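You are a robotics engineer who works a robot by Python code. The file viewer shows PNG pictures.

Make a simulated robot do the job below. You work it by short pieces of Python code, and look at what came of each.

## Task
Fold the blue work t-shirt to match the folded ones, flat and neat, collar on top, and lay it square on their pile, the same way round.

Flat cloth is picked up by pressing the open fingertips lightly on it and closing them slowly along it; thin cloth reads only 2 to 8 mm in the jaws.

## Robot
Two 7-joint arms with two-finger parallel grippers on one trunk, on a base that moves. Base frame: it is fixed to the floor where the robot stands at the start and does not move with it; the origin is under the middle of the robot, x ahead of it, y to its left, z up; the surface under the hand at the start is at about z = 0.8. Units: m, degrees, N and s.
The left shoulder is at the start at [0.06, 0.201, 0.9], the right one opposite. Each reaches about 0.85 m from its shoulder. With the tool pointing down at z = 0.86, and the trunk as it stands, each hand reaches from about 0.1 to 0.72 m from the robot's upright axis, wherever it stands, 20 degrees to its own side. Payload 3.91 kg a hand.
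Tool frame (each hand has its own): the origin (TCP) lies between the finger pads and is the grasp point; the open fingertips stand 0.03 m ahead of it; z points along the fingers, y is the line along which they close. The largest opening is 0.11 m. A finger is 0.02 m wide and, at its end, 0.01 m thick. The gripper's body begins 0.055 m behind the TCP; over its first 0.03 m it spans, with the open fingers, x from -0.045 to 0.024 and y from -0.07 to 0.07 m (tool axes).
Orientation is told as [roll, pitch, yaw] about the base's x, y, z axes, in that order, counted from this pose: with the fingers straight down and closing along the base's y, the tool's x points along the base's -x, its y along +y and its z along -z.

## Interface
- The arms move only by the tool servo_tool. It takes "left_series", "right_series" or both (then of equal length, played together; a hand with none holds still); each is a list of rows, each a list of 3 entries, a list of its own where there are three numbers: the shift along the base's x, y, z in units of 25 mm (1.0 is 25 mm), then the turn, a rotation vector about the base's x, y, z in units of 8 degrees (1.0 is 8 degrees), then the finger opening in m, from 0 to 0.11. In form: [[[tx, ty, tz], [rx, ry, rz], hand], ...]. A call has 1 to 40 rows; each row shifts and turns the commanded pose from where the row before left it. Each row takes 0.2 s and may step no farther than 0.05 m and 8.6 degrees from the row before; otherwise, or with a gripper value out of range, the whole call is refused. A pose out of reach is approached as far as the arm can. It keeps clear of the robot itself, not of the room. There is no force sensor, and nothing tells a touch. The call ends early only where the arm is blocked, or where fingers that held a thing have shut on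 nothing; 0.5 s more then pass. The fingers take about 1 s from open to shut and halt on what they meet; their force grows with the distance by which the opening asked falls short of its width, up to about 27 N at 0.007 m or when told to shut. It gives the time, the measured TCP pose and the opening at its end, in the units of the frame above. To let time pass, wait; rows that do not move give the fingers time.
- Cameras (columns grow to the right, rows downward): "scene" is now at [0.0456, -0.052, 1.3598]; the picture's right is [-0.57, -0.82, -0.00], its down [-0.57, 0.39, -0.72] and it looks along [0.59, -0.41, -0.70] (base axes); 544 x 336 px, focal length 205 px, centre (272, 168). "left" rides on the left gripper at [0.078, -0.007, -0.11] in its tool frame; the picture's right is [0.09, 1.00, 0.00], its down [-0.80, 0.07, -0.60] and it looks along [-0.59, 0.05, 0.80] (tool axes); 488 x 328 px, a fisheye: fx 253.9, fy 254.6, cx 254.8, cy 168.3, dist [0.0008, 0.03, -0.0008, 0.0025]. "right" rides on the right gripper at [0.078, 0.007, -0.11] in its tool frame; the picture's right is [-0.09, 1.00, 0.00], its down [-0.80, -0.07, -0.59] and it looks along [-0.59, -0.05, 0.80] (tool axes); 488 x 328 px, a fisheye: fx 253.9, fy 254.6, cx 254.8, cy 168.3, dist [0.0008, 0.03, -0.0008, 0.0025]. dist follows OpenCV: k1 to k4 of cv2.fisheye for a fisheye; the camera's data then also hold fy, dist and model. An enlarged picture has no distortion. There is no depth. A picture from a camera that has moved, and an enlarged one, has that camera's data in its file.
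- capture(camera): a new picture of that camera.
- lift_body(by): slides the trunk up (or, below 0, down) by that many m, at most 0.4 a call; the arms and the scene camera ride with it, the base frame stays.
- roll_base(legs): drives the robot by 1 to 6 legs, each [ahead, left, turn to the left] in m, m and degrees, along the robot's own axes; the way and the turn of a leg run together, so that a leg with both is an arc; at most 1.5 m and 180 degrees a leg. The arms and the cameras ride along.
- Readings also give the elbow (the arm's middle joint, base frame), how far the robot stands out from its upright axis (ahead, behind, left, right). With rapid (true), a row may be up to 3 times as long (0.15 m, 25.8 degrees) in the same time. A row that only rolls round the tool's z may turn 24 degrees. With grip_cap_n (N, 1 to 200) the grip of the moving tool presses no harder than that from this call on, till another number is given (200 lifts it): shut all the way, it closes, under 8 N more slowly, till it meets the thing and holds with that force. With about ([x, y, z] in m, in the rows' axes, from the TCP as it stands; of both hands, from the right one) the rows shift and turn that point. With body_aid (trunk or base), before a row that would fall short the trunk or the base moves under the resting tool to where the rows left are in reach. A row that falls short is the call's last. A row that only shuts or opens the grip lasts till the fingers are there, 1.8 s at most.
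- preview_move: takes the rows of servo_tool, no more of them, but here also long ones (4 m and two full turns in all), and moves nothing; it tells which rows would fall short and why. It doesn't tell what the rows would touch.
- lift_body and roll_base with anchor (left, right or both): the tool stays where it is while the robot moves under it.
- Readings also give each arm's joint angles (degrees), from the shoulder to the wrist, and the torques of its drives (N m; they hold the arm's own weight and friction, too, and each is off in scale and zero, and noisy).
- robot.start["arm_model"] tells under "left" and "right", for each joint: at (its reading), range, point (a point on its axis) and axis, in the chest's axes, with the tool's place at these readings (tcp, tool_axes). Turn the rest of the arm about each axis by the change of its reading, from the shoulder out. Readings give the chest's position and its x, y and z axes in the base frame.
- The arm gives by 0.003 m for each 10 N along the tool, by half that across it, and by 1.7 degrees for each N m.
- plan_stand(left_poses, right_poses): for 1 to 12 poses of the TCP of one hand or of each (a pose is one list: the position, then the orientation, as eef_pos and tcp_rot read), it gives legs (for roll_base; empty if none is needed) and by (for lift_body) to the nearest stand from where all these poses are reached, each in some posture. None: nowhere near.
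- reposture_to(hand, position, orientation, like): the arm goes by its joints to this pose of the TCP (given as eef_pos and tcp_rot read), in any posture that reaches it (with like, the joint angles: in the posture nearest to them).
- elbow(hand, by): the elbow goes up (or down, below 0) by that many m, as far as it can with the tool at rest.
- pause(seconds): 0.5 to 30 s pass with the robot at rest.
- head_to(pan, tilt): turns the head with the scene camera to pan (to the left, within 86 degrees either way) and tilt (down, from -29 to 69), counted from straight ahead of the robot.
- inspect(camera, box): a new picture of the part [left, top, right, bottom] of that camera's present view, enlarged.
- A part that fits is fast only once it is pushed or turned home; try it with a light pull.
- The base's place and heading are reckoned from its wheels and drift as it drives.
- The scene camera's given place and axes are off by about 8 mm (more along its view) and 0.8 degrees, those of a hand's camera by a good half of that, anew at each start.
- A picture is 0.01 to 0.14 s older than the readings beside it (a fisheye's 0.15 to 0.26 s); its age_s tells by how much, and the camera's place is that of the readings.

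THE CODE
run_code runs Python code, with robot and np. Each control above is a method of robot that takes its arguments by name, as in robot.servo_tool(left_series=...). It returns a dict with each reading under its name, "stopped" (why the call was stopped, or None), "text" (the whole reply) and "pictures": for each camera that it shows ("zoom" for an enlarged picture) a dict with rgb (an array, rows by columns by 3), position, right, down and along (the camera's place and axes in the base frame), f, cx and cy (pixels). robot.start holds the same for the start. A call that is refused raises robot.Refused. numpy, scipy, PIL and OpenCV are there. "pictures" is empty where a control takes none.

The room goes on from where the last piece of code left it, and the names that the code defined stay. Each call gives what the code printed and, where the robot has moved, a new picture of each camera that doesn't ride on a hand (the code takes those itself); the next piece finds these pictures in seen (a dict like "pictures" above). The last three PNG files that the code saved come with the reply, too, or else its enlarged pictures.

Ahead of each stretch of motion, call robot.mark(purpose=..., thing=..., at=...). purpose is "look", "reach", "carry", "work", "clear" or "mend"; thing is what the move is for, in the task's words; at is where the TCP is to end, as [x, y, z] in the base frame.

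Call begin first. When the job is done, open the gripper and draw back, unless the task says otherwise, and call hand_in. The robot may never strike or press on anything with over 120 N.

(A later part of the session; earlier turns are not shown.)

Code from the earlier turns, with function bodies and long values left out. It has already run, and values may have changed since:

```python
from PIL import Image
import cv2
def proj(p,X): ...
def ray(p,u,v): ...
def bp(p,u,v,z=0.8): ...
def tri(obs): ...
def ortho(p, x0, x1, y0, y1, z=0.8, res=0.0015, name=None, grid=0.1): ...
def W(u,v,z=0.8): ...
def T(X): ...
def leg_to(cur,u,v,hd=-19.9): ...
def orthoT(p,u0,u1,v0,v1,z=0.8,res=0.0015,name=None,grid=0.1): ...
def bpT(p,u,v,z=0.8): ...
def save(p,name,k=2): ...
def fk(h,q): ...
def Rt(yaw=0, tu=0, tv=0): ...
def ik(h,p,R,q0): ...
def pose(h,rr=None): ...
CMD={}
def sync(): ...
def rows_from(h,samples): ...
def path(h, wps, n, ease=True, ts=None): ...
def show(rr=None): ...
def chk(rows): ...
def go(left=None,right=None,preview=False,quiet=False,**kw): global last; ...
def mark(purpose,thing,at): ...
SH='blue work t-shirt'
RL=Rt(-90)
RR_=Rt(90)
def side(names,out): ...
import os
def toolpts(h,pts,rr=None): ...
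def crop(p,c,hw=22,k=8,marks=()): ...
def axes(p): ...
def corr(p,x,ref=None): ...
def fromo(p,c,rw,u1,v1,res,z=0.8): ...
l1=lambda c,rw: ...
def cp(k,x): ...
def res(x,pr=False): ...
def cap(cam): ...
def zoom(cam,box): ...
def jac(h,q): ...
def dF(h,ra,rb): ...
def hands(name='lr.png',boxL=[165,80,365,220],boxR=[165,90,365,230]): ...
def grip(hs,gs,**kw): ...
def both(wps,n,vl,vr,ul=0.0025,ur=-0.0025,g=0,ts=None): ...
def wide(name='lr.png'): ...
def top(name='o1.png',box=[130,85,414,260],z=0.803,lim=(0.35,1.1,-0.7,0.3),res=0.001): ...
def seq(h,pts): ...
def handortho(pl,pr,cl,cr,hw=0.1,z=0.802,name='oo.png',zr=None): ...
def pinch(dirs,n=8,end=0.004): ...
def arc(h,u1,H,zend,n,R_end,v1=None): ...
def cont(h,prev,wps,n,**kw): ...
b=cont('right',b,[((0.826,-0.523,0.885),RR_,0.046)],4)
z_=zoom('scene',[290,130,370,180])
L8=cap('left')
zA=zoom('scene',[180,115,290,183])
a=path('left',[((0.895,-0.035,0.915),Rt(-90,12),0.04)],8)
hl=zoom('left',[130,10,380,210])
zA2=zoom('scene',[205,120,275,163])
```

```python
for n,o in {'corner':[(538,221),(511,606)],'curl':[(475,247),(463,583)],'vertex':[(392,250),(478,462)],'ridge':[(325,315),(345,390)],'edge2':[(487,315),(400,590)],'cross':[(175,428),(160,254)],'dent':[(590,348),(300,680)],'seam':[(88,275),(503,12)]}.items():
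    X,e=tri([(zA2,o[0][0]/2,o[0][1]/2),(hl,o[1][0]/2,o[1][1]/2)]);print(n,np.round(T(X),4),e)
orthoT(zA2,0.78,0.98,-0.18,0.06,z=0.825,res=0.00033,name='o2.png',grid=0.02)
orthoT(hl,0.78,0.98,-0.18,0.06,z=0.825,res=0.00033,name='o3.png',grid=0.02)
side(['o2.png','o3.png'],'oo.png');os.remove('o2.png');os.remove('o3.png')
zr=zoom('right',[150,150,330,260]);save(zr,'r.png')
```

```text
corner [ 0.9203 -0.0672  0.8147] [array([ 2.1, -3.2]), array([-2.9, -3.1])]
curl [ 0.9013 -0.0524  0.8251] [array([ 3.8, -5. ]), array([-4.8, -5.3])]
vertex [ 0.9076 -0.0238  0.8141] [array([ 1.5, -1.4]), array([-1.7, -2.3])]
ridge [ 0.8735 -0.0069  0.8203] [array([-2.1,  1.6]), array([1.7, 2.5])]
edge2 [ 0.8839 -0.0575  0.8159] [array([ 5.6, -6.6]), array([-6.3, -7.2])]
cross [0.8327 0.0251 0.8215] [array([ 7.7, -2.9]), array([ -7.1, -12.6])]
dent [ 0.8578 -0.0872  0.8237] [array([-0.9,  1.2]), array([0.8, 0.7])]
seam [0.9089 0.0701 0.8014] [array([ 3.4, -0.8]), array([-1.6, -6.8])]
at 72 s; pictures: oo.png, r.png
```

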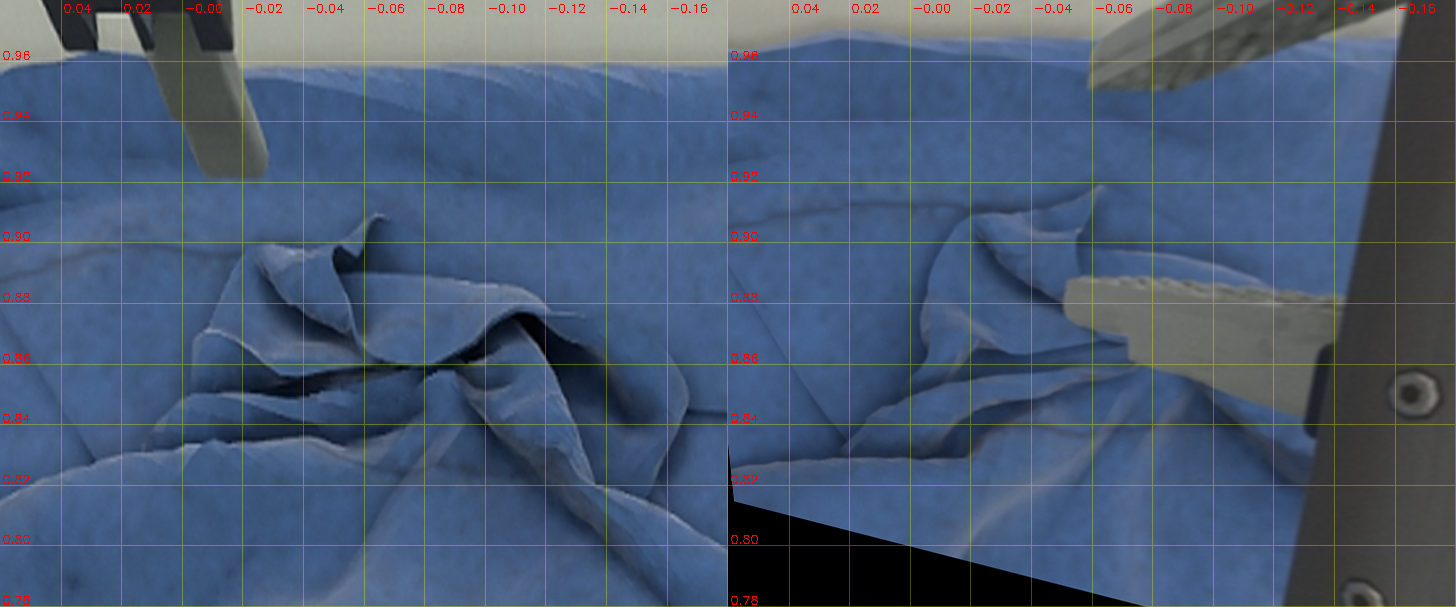

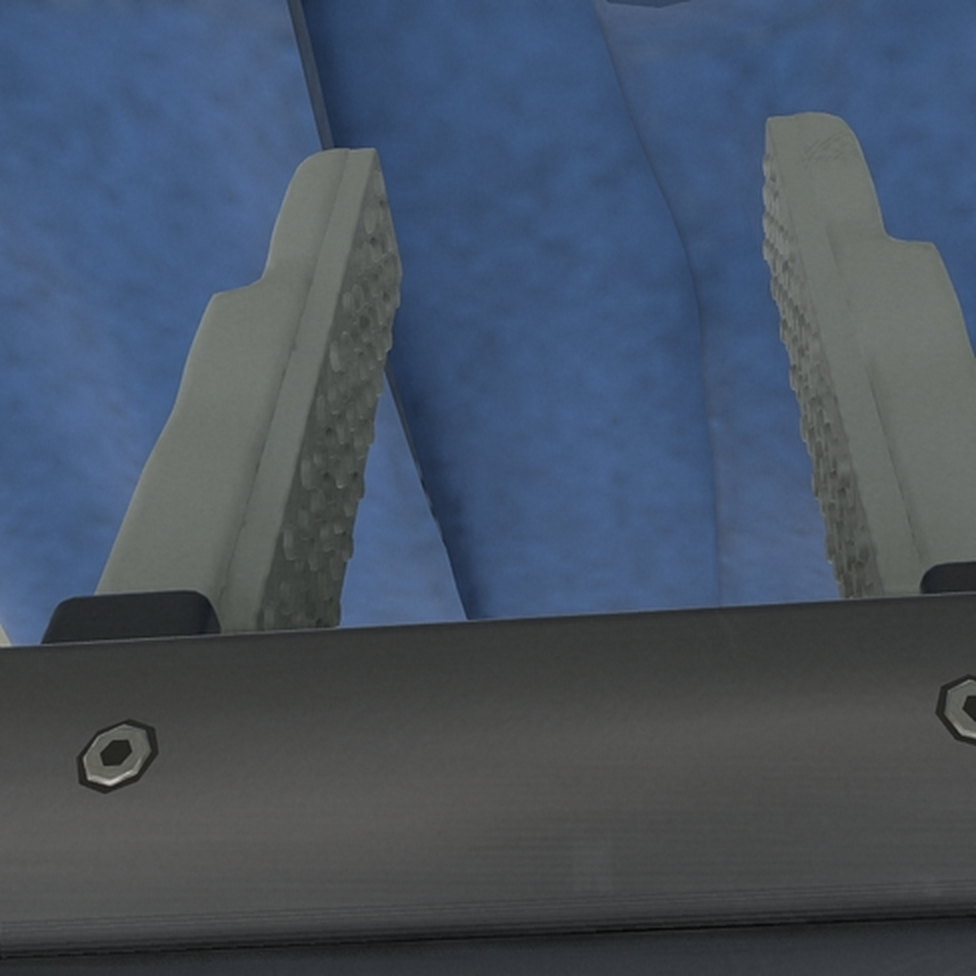

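```python
mark('mend',SH,(0.897,-0.047,0.842))
Rg=Rt(-90,7)
a=path('left',[((0.897,-0.047,0.87),Rg,0.042),((0.897,-0.047,0.8415),Rg,0.042)],7)
go(a,preview=True);go(a)
hl=zoom('left',[150,40,370,220]);save(hl,'l.png')
zA2=zoom('scene',[205,120,275,163]);save(zA2,'za.png')
```

```text
{'left_series': (np.float64(0.0151), np.float64(1.61))}
every row is in reach
left [ 0.8957 -0.0456  0.8423] cmd [ 0.897  -0.047   0.8415] rot err 0.1 w 0.0403 q [-2.4, 75.9, -5.7, 36.7, -16.6, 61.5, -82.4] tq [-8.3, -14.3, 2.07, -7.67, 0.07, -0.25, -0.09]
right [ 0.824  -0.5207  0.8863] cmd [ 0.826 -0.523  0.885] rot err 0.2 w 0.0472 q [8.6, 59.9, 0.9, 53.8, -22.9, 65.2, -88.9] tq [-6.31, -18.79, 1.87, -5.73, 0.0, 0.04, 0.04]
stopped None clock 73.7 base [0.1026, -0.2761, -20.3] chest [0.1067, -0.2757, 1.0801]
at 74 s; pictures: scene, l.png, za.png
```

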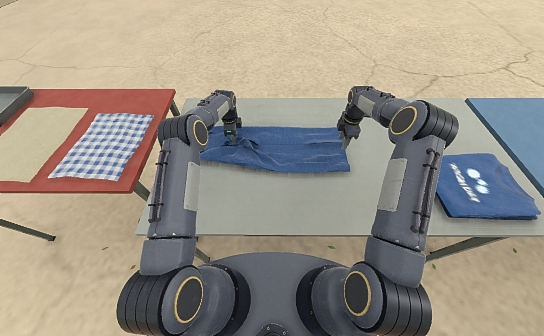

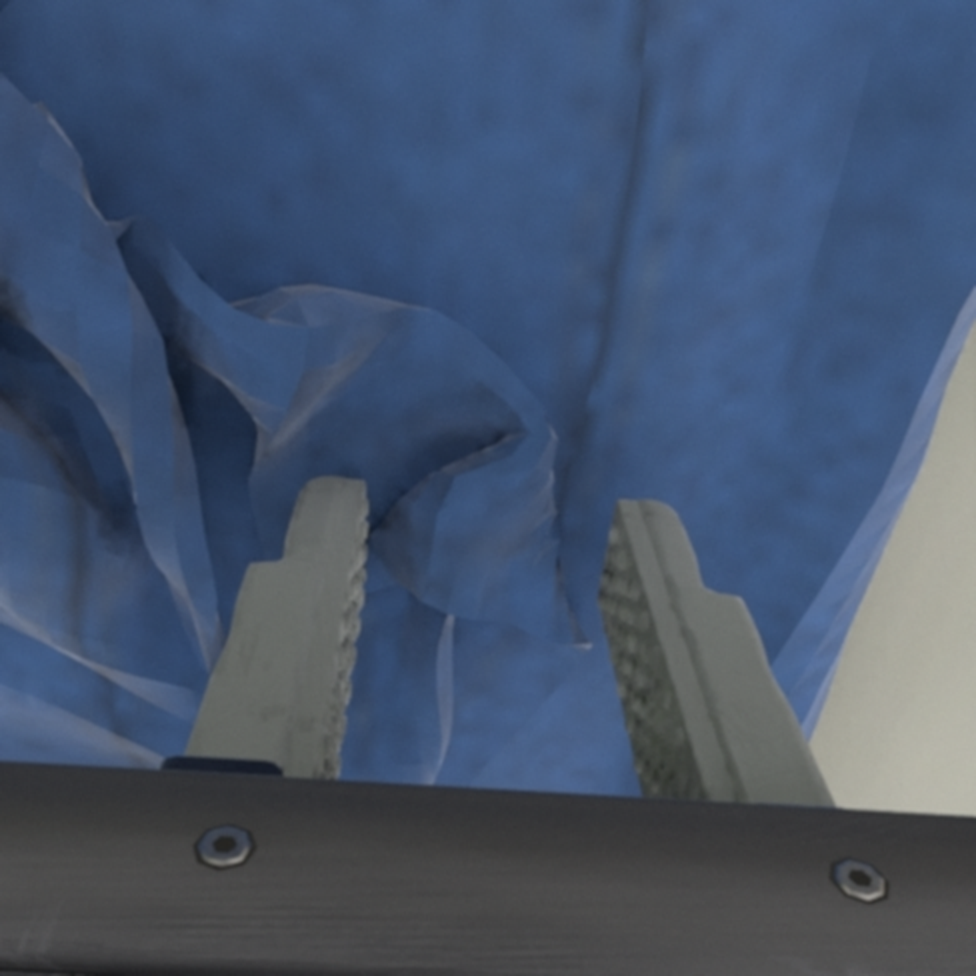

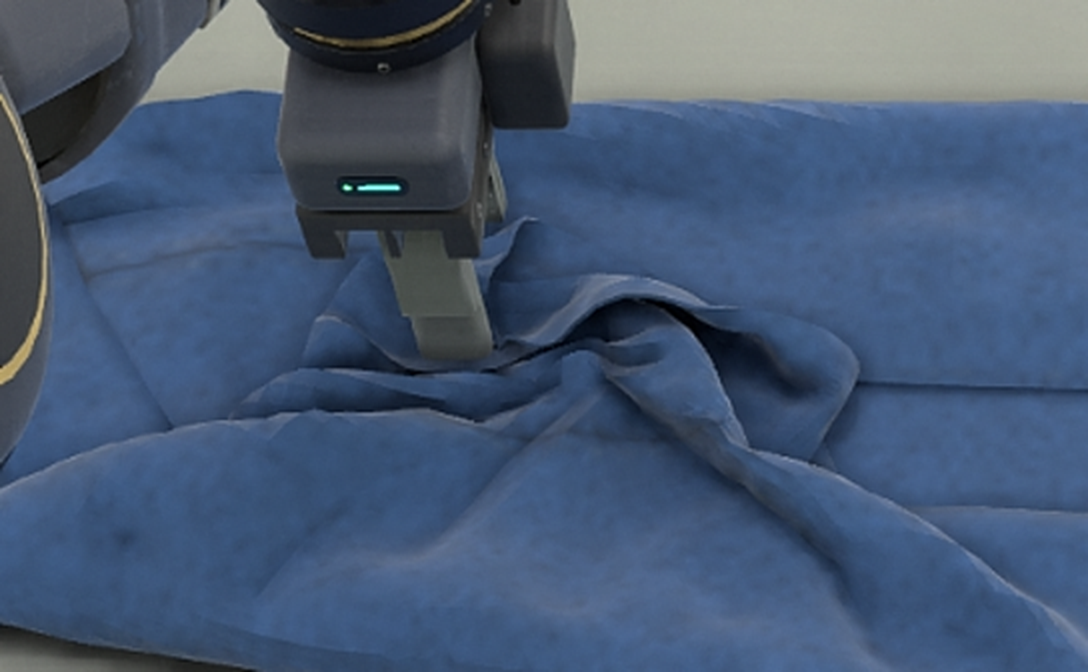

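```python
pinch({'left':(-0.4,0,0)},n=7)
hl=zoom('left',[150,40,370,220]);save(hl,'l.png')
```

```text
left [ 0.8886 -0.0461  0.8423] cmd [ 0.8894 -0.047   0.8415] rot err 0.1 w 0.004 q [-2.8, 74.2, -5.9, 40.6, -16.8, 59.5, -81.6] tq [-9.0, -13.95, 1.68, -7.39, 0.09, -0.21, -0.06]
right [ 0.8241 -0.5207  0.8863] cmd [ 0.826 -0.523  0.885] rot err 0.2 w 0.0472 q [8.6, 59.9, 0.9, 53.8, -22.9, 65.2, -88.9] tq [-6.26, -19.23, 1.85, -5.62, -0.01, 0.02, 0.04]
stopped None clock 75.8 base [0.1026, -0.2761, -20.3] chest [0.1068, -0.2757, 1.0801]
at 76 s; pictures: scene, l.png
```

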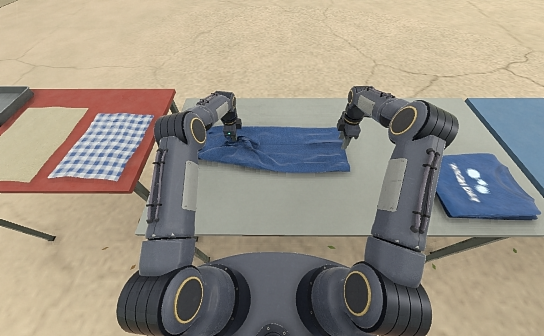

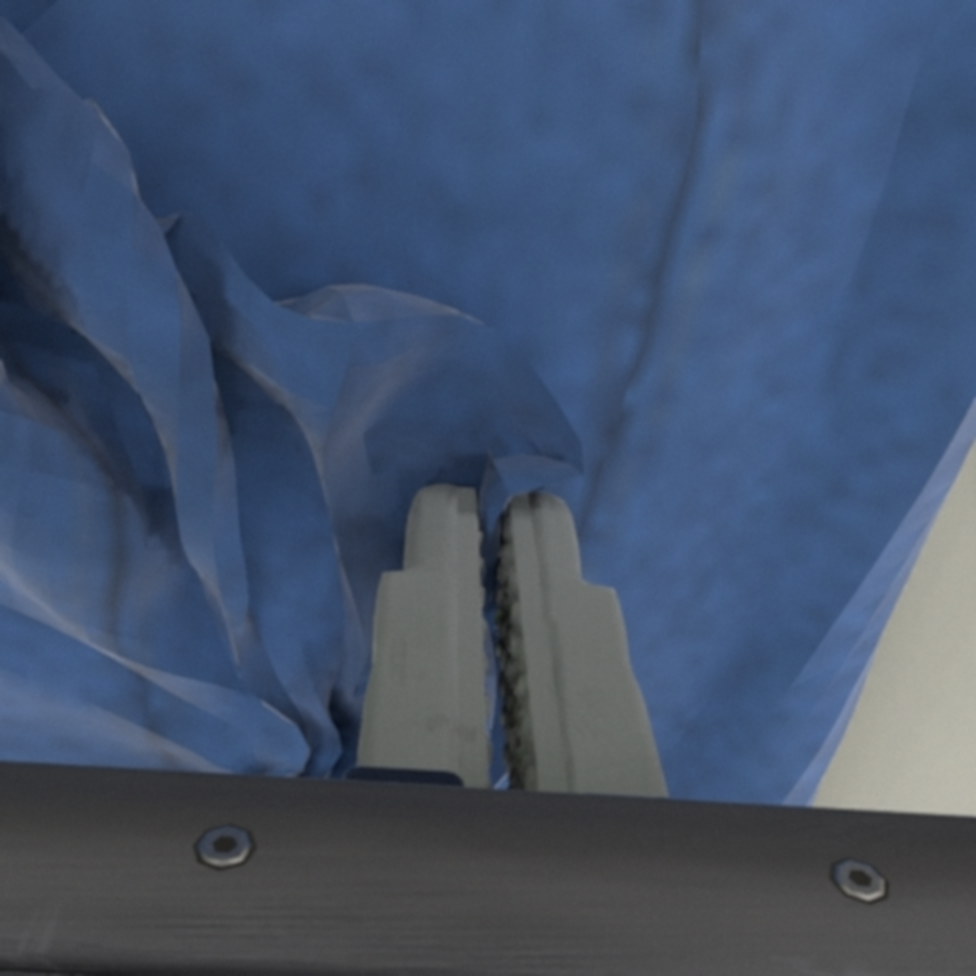

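```python
mark('mend',SH,(0.60,-0.02,1.005))
a=path('left',[((0.865,-0.04,0.93),Rt(-90,5),0),((0.76,-0.025,1.01),RL,0),((0.60,-0.02,1.005),RL,0)],20)
go(a,preview=True);go(a)
L9=cap('left');save(L9,'l.png')
zs=top(z=0.808)
zA=zoom('scene',[170,115,310,215]);save(zA,'za.png')
```

```text
{'left_series': (np.float64(0.0241), np.float64(0.81))}
every row is in reach
left [ 0.5986 -0.0193  1.006 ] cmd [ 0.6   -0.02   1.005] rot err 0.2 w 0.004 q [-12.5, 18.0, -6.7, 111.1, -22.1, 55.3, -70.3] tq [-4.71, -6.41, 3.4, -6.13, 0.06, -0.01, -0.01]
right [ 0.8242 -0.5204  0.8862] cmd [ 0.826 -0.523  0.885] rot err 0.2 w 0.0472 q [8.6, 60.1, 0.9, 53.4, -22.9, 65.3, -88.9] tq [-6.21, -19.3, 1.98, -5.52, -0.02, -0.03, 0.04]
stopped None clock 80.6 base [0.1026, -0.2761, -20.3] chest [0.1062, -0.2752, 1.0801]
at 81 s; pictures: scene, l.png, o1.png, za.png
```

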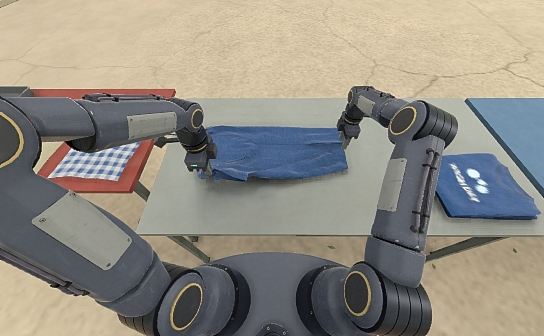

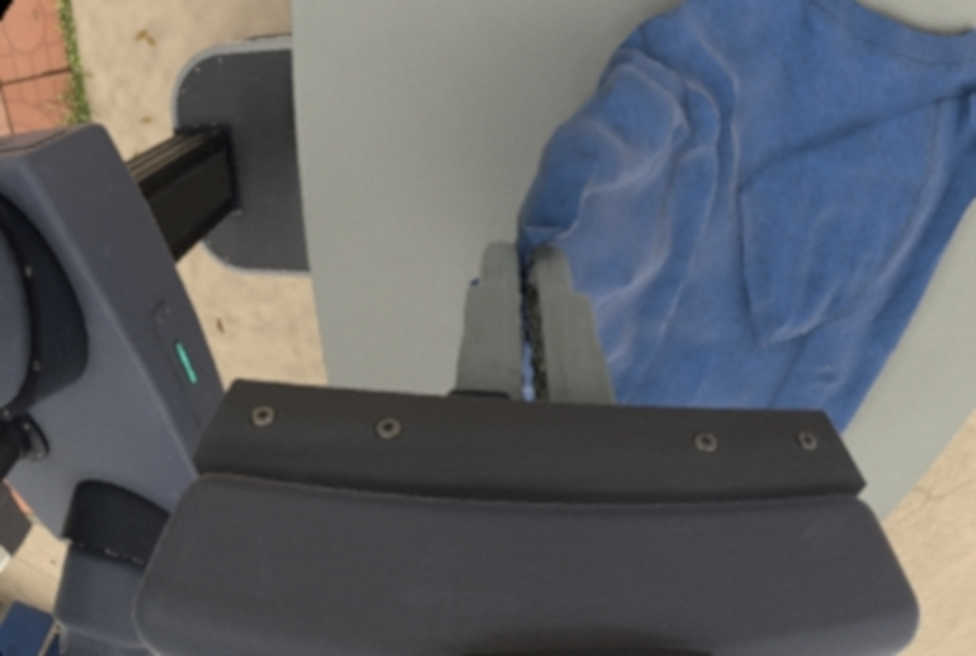

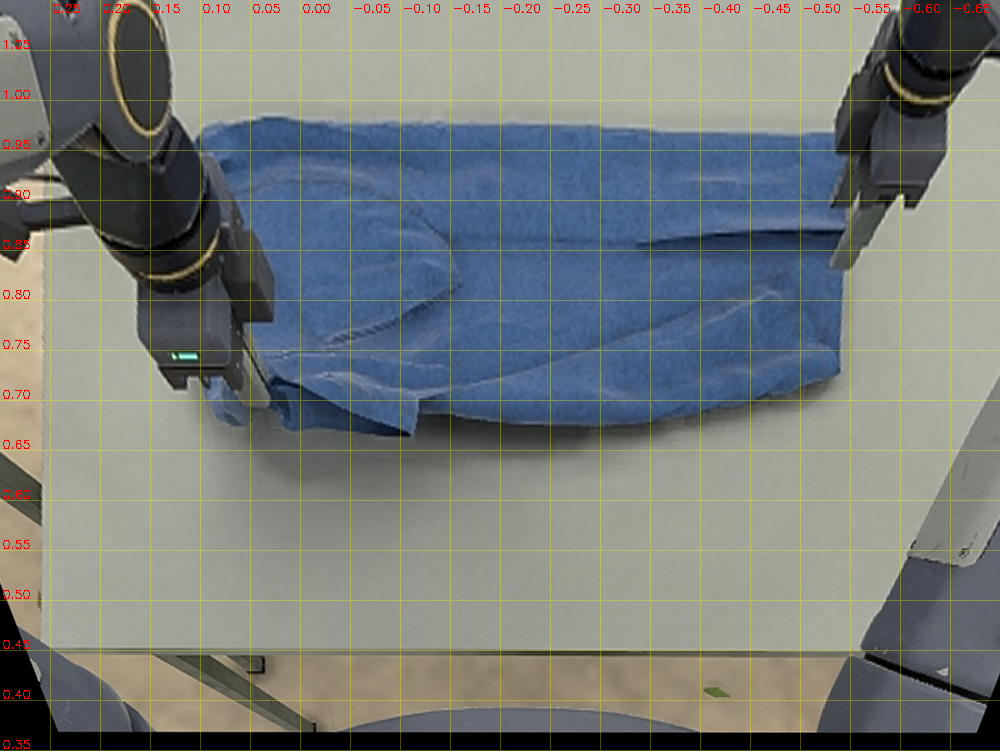

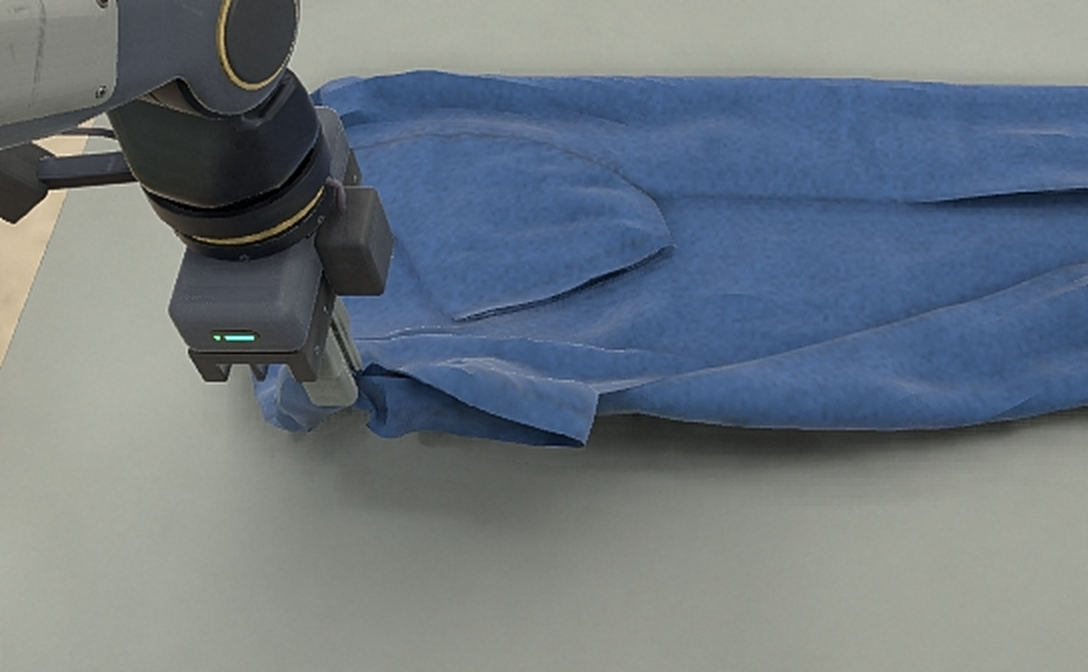

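```python
mark('mend',SH,(0.895,-0.018,0.87))
a=path('left',[((0.70,-0.018,1.048),RL,0),((0.805,-0.018,1.018),RL,0),((0.872,-0.018,0.945),Rt(-90,2),0),((0.895,-0.018,0.872),Rt(-90,6),0)],16)
go(a,preview=True);go(a)
L9=cap('left');save(L9,'l.png')
zs=top(z=0.808)
zA=zoom('scene',[180,115,290,183]);save(zA,'za.png')
```

```text
{'left_series': (np.float64(0.0299), np.float64(1.47))}
every row is in reach
left [ 0.8937 -0.0167  0.8724] cmd [ 0.895 -0.018  0.872] rot err 0.2 w 0.004 q [-0.8, 72.2, -5.4, 36.9, -16.4, 65.1, -85.2] tq [-9.26, -13.89, 2.1, -8.36, 0.08, -0.21, -0.03]
right [ 0.8241 -0.5206  0.8864] cmd [ 0.826 -0.523  0.885] rot err 0.2 w 0.0472 q [8.5, 59.8, 0.9, 53.8, -22.9, 65.2, -88.9] tq [-6.35, -18.84, 1.75, -5.83, -0.02, 0.05, 0.03]
stopped None clock 84.8 base [0.1026, -0.2761, -20.3] chest [0.1069, -0.2756, 1.0796]
at 85 s; pictures: scene, l.png, o1.png, za.png
```

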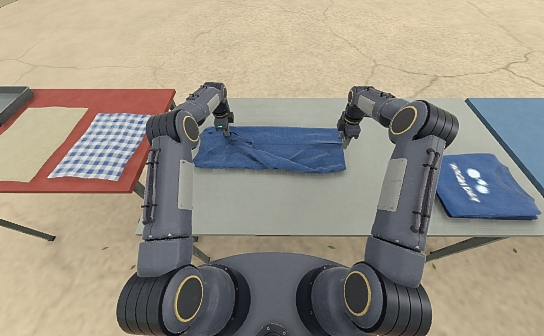

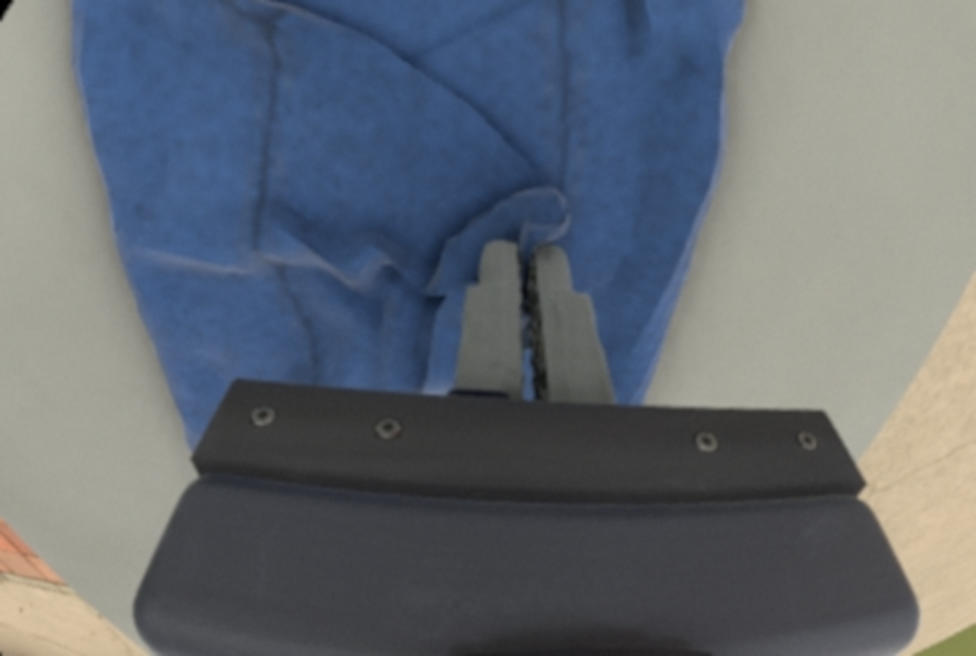

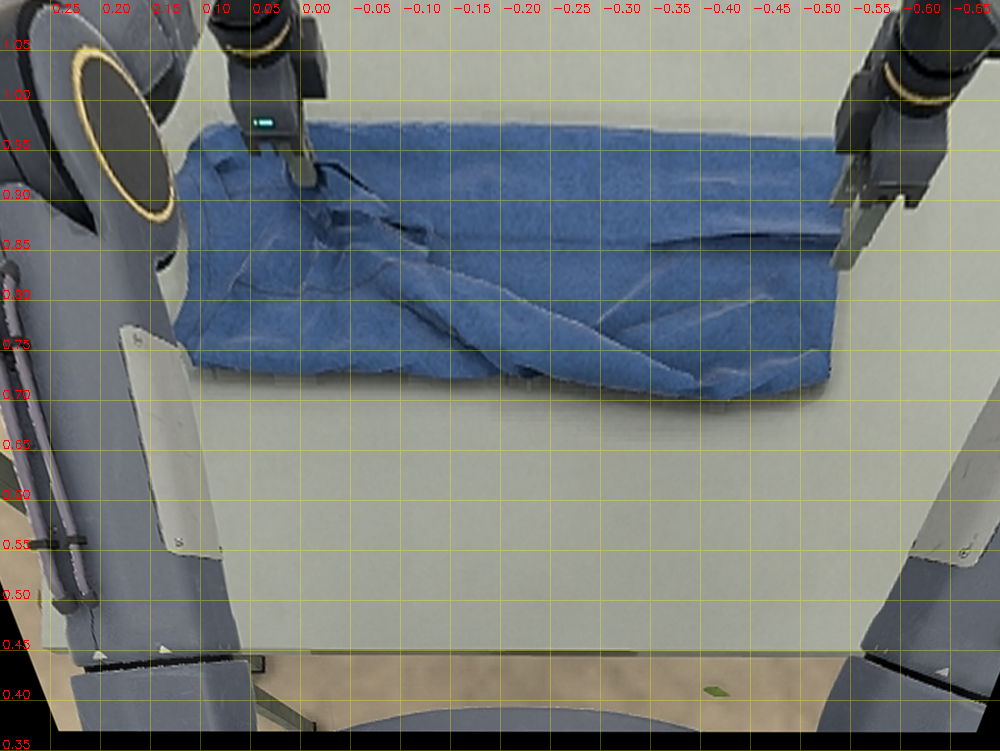

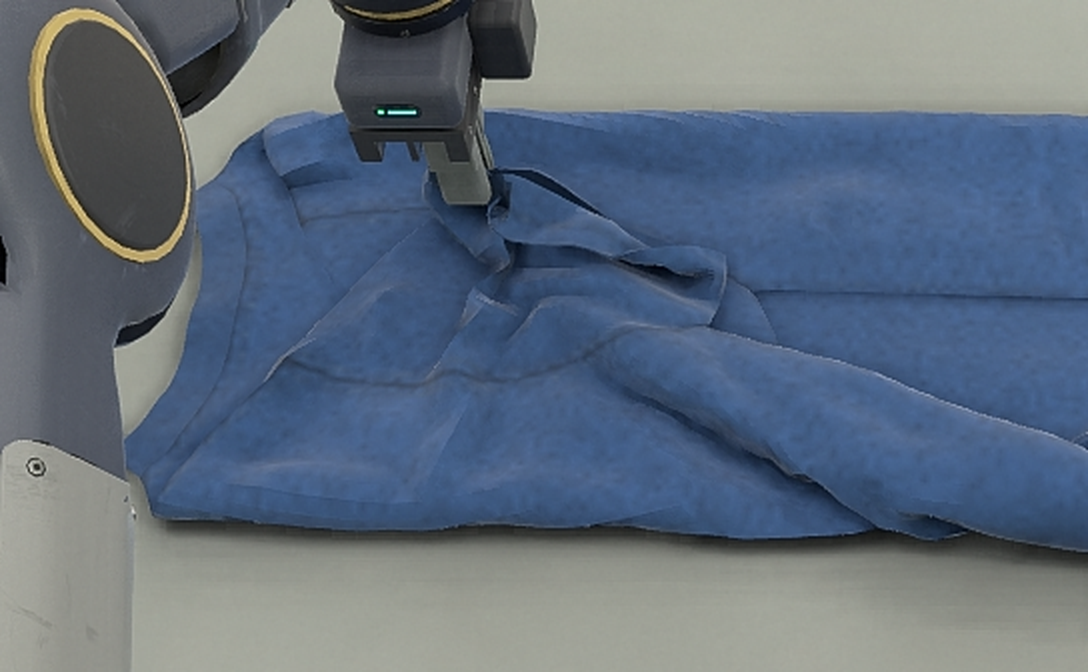

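```python
hr=zoom('right',[170,40,400,220]);save(hr,'r.png')
zB=zoom('scene',[280,125,370,181]);save(zB,'zb.png')
Rw=cap('right')
orthoT(zB,0.68,0.92,-0.6,-0.3,z=0.813,res=0.0005,name='o2.png',grid=0.02)
orthoT(Rw,0.68,0.92,-0.6,-0.3,z=0.813,res=0.0005,name='o3.png',grid=0.02)
side(['o2.png','o3.png'],'oo2.png');os.remove('o2.png');os.remove('o3.png')
```

```text
at 85 s; pictures: r.png, zb.png, oo2.png
```

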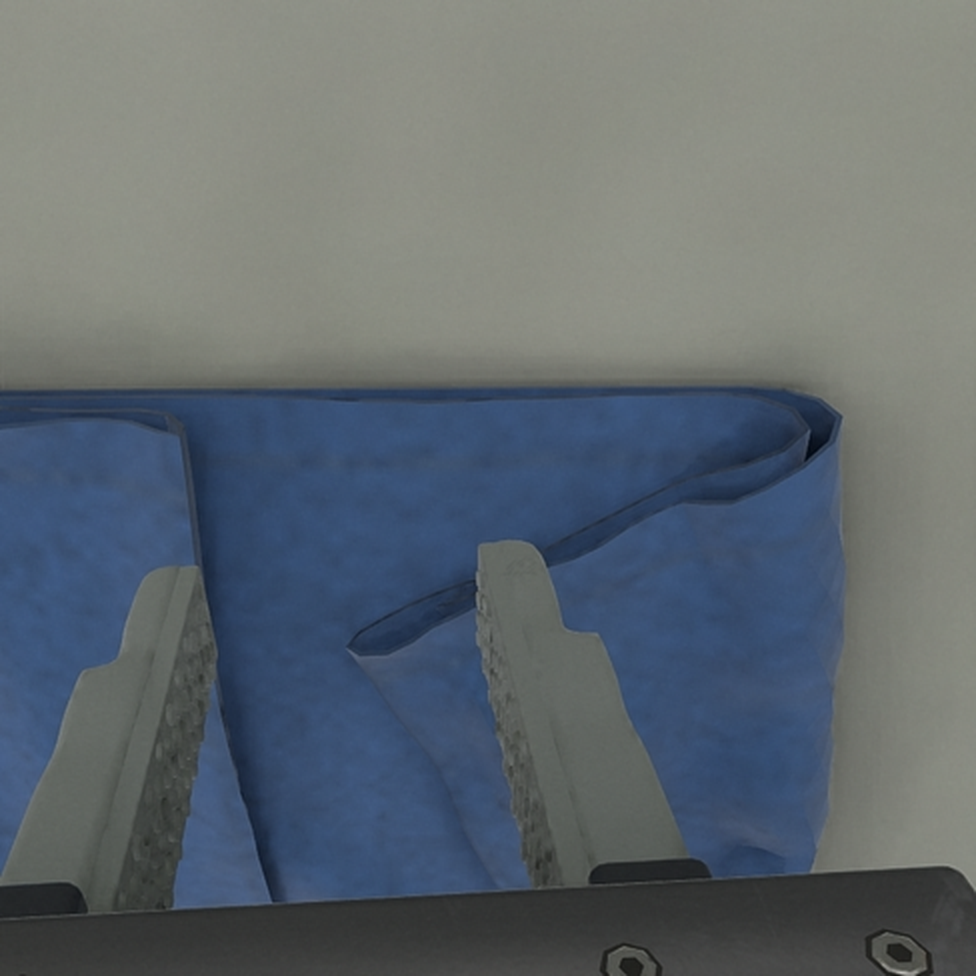

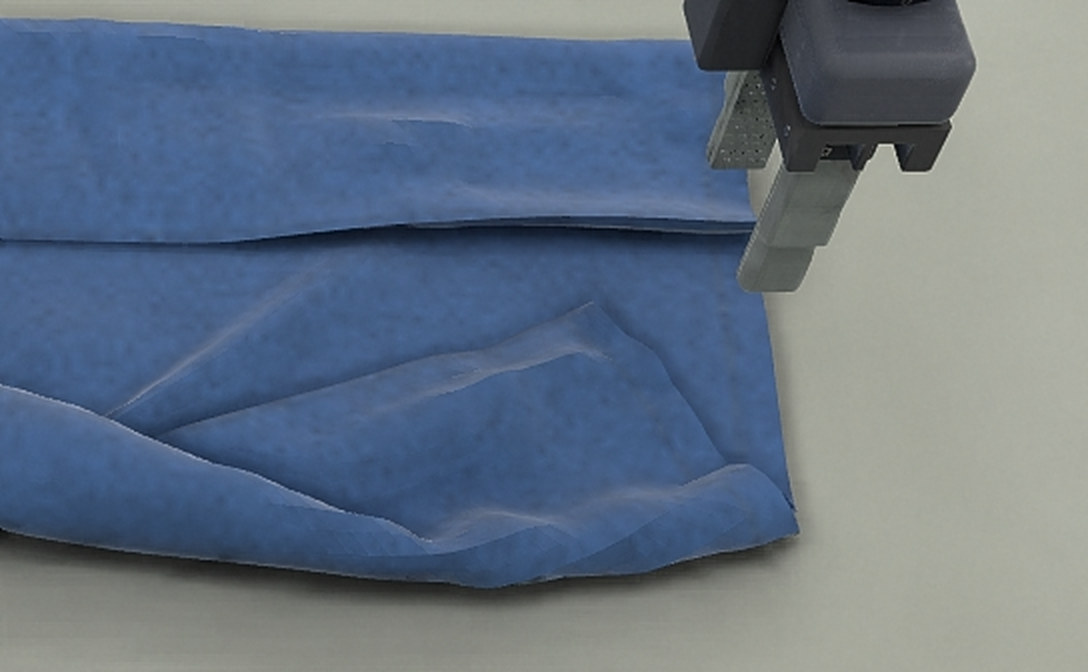

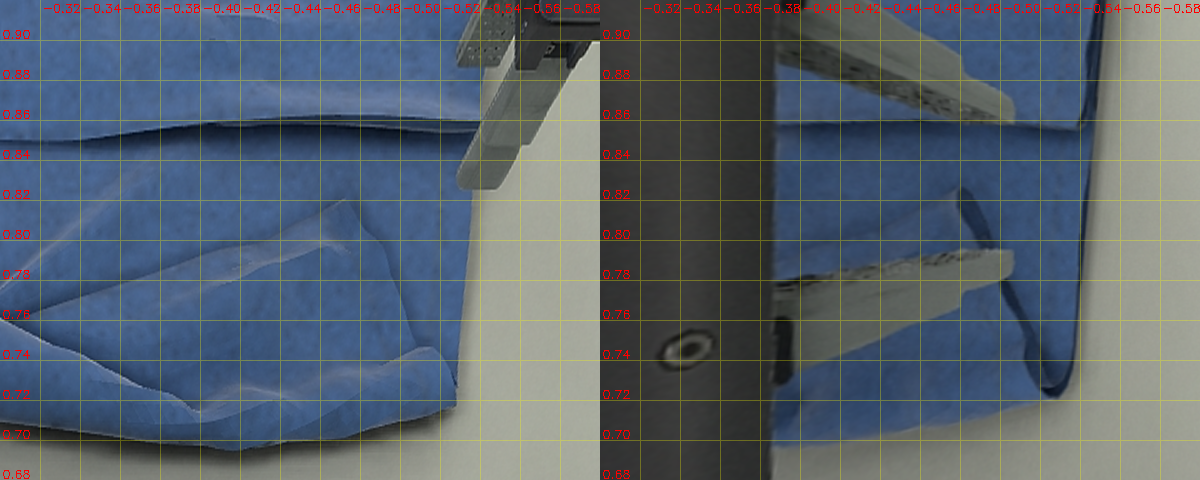

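```python
mark('mend',SH,(0.806,-0.467,0.835))
Rg=Rt(90+18)
b=path('right',[((0.806,-0.467,0.865),Rg,0.04),((0.806,-0.467,0.835),Rg,0.04)],8)
go(None,b,preview=True);go(None,b)
h1=zoom('right',[170,70,370,220])
d=np.array([np.cos(np.radians(18)),np.sin(np.radians(18)),0])
pinch({'right':0.8*d},n=8)
h2=zoom('right',[170,70,370,220])
Image.fromarray(np.hstack([cv2.resize(x['rgb'],None,fx=1.5,fy=1.5,interpolation=cv2.INTER_CUBIC) for x in(h1,h2)])).save('lr.png')
```

```text
{'right_series': (np.float64(0.0175), np.float64(3.87))}
every row is in reach
left [ 0.8936 -0.0165  0.8728] cmd [ 0.895 -0.018  0.872] rot err 0.2 w 0.004 q [-0.9, 72.2, -5.3, 36.9, -16.4, 65.2, -85.2] tq [-8.93, -13.71, 1.8, -8.32, 0.08, -0.24, -0.08]
right [ 0.8039 -0.4642  0.8361] cmd [ 0.806 -0.467  0.835] rot err 0.3 w 0.0414 q [6.4, 62.1, 3.1, 63.2, -27.8, 56.1, -97.7] tq [-5.79, -18.64, 2.06, -4.74, -0.04, 0.05, 0.05]
stopped None clock 87.1 base [0.1026, -0.2761, -20.2] chest [0.1068, -0.2754, 1.0796]
left [ 0.8935 -0.0164  0.8728] cmd [ 0.895 -0.018  0.872] rot err 0.2 w 0.004 q [-0.8, 72.2, -5.3, 36.9, -16.4, 65.2, -85.2] tq [-9.12, -13.93, 2.0, -8.65, 0.04, -0.26, -0.03]
right [ 0.8174 -0.4603  0.8361] cmd [ 0.8197 -0.4626  0.835 ] rot err 0.2 w 0.0036 q [6.0, 64.3, 3.4, 58.8, -27.5, 58.2, -98.1] tq [-5.93, -18.5, 1.96, -5.04, -0.05, -0.15, 0.02]
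stopped None clock 89.3 base [0.1026, -0.2761, -20.3] chest [0.1068, -0.2753, 1.0796]
at 89 s; pictures: scene, lr.png
```

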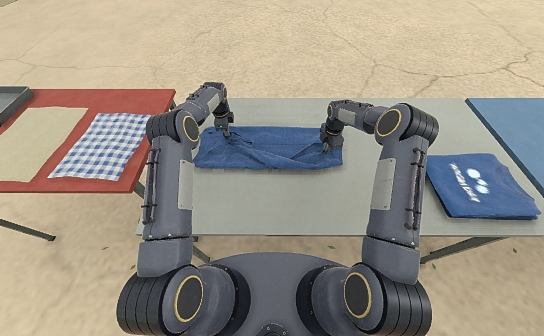

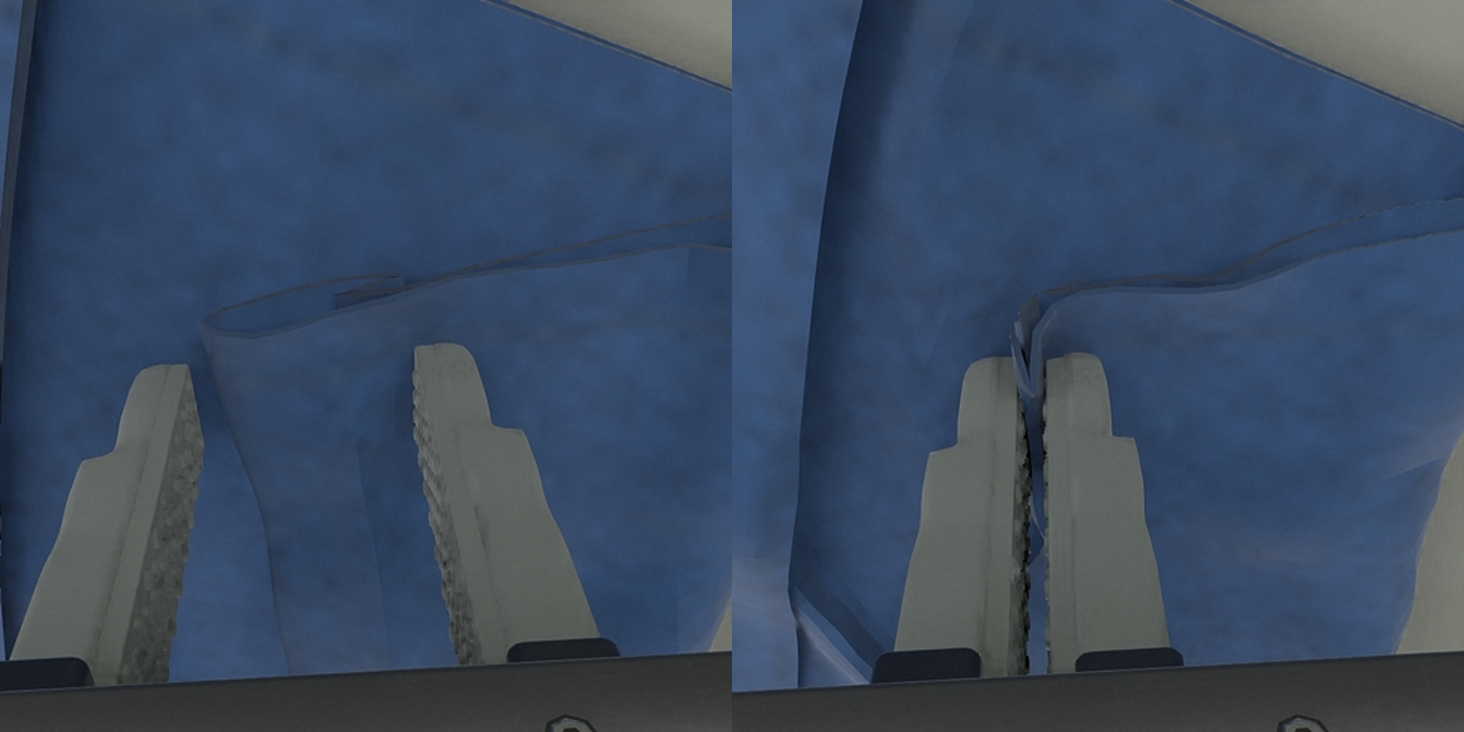

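```python
mark('mend',SH,(0.515,-0.012,0.848))
a=arc('left',0.515,0.145,0.85,24,RL,-0.010); b=arc('right',0.60,0.075,0.848,24,RR_,-0.533)
go(a,b,preview=True);go(a,b)
wide()
zs=top(z=0.805);save(zs,'zs.png')
```

```text
{'left_series': (np.float64(0.0252), np.float64(0.27)), 'right_series': (np.float64(0.0153), np.float64(0.82))}
every row is in reach
left [ 0.5127 -0.0082  0.8505] cmd [ 0.515 -0.01   0.85 ] rot err 0.2 w 0.004 q [-12.0, 34.1, -19.5, 133.1, -35.9, 15.4, -59.1] tq [-4.72, -6.98, 1.43, -2.03, 0.17, -0.02, -0.06]
right [ 0.5982 -0.5305  0.8491] cmd [ 0.6   -0.533  0.848] rot err 0.2 w 0.0036 q [11.6, 35.6, -6.7, 112.3, -31.9, 30.0, -79.8] tq [-3.48, -13.38, 1.38, -2.93, -0.01, 0.09, 0.06]
stopped None clock 94.6 base [0.1026, -0.2761, -20.3] chest [0.1055, -0.2751, 1.08]
at 95 s; pictures: scene, lr.png, o1.png, zs.png
```

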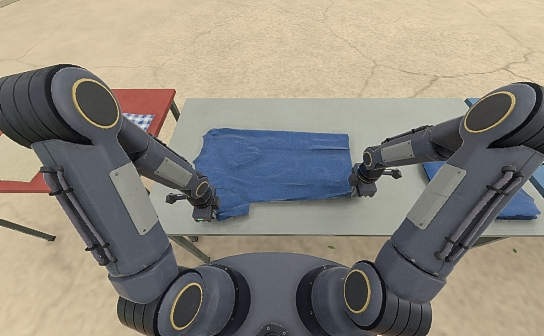

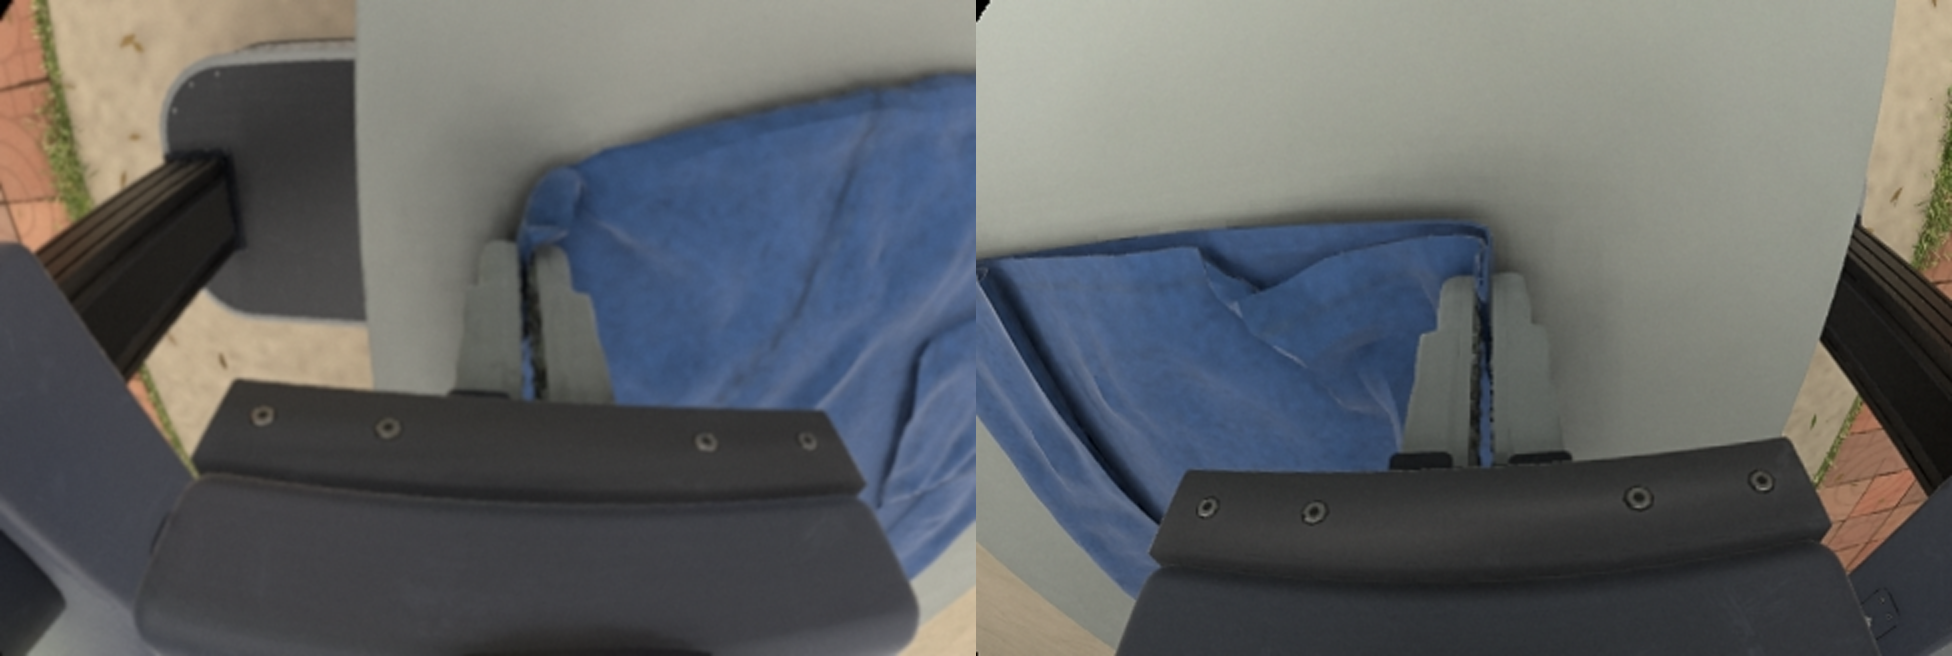

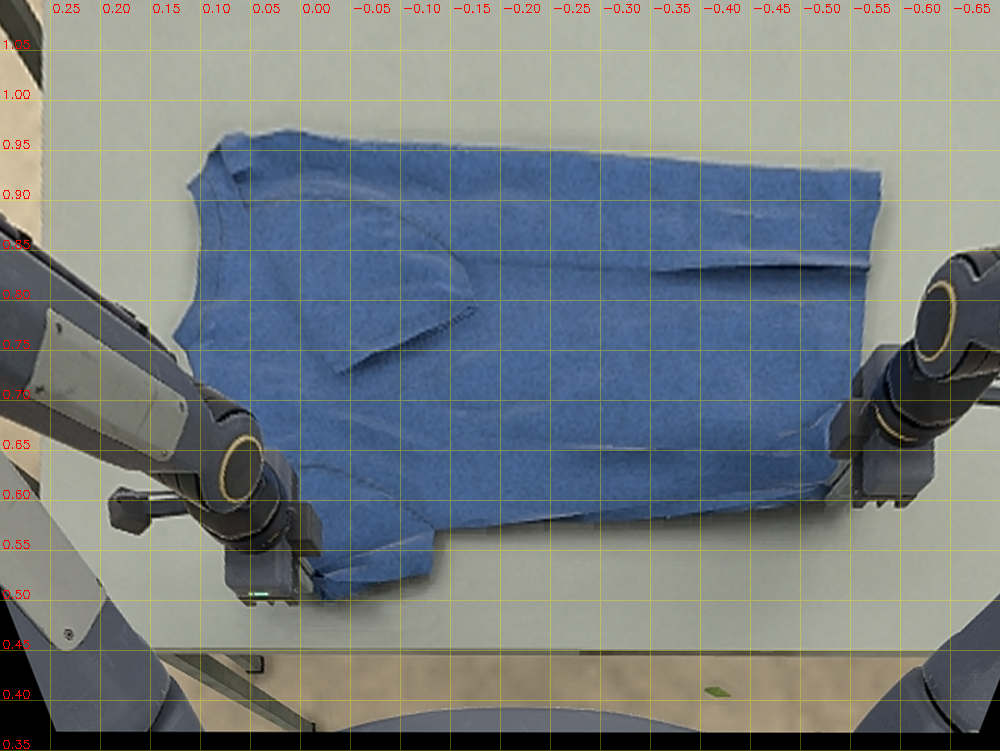

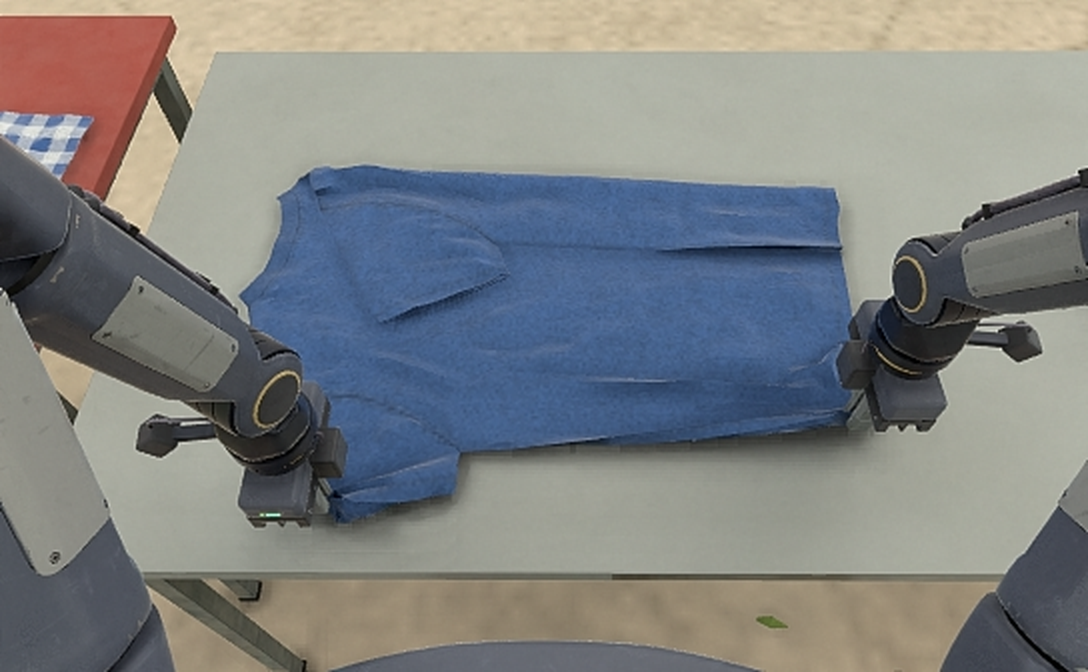

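```python
mark('mend',SH,(0.505,-0.03,0.90))
p0=CMD['left'][0]
a=seq('left',[(p0+[-0.004,0,0.002],RL,0.02),(p0+[-0.006,0,0.004],RL,0.04),(p0+[-0.008,0,0.008],RL,0.05),(p0+[-0.01,0,0.018],RL,0.05),(p0+[-0.01,0,0.035],RL,0.05),(p0+[-0.01,0,0.045],RL,0.05)])
go(a)
L9=cap('left');save(L9,'l.png')
zA=zoom('scene',[195,185,265,232]);save(zA,'za.png')
orthoT(L9,0.42,0.70,-0.2,0.12,z=0.804,res=0.0004,name='o3.png',grid=0.02);
```

```text
left [ 0.5037 -0.0083  0.8957] cmd [ 0.505 -0.01   0.895] rot err 0.3 w 0.05 q [-12.4, 23.1, -15.9, 134.7, -32.7, 25.9, -62.0] tq [-2.9, -4.84, 2.31, -3.43, 0.11, -0.21, -0.04]
right [ 0.598  -0.5304  0.8492] cmd [ 0.6   -0.533  0.848] rot err 0.2 w 0.0036 q [11.6, 35.5, -6.7, 112.3, -31.9, 30.0, -79.9] tq [-3.63, -12.95, 1.47, -2.88, 0.0, 0.09, 0.08]
stopped None clock 97.2 base [0.1026, -0.2761, -20.3] chest [0.1054, -0.275, 1.08]
at 97 s; pictures: scene, l.png, za.png, o3.png
```

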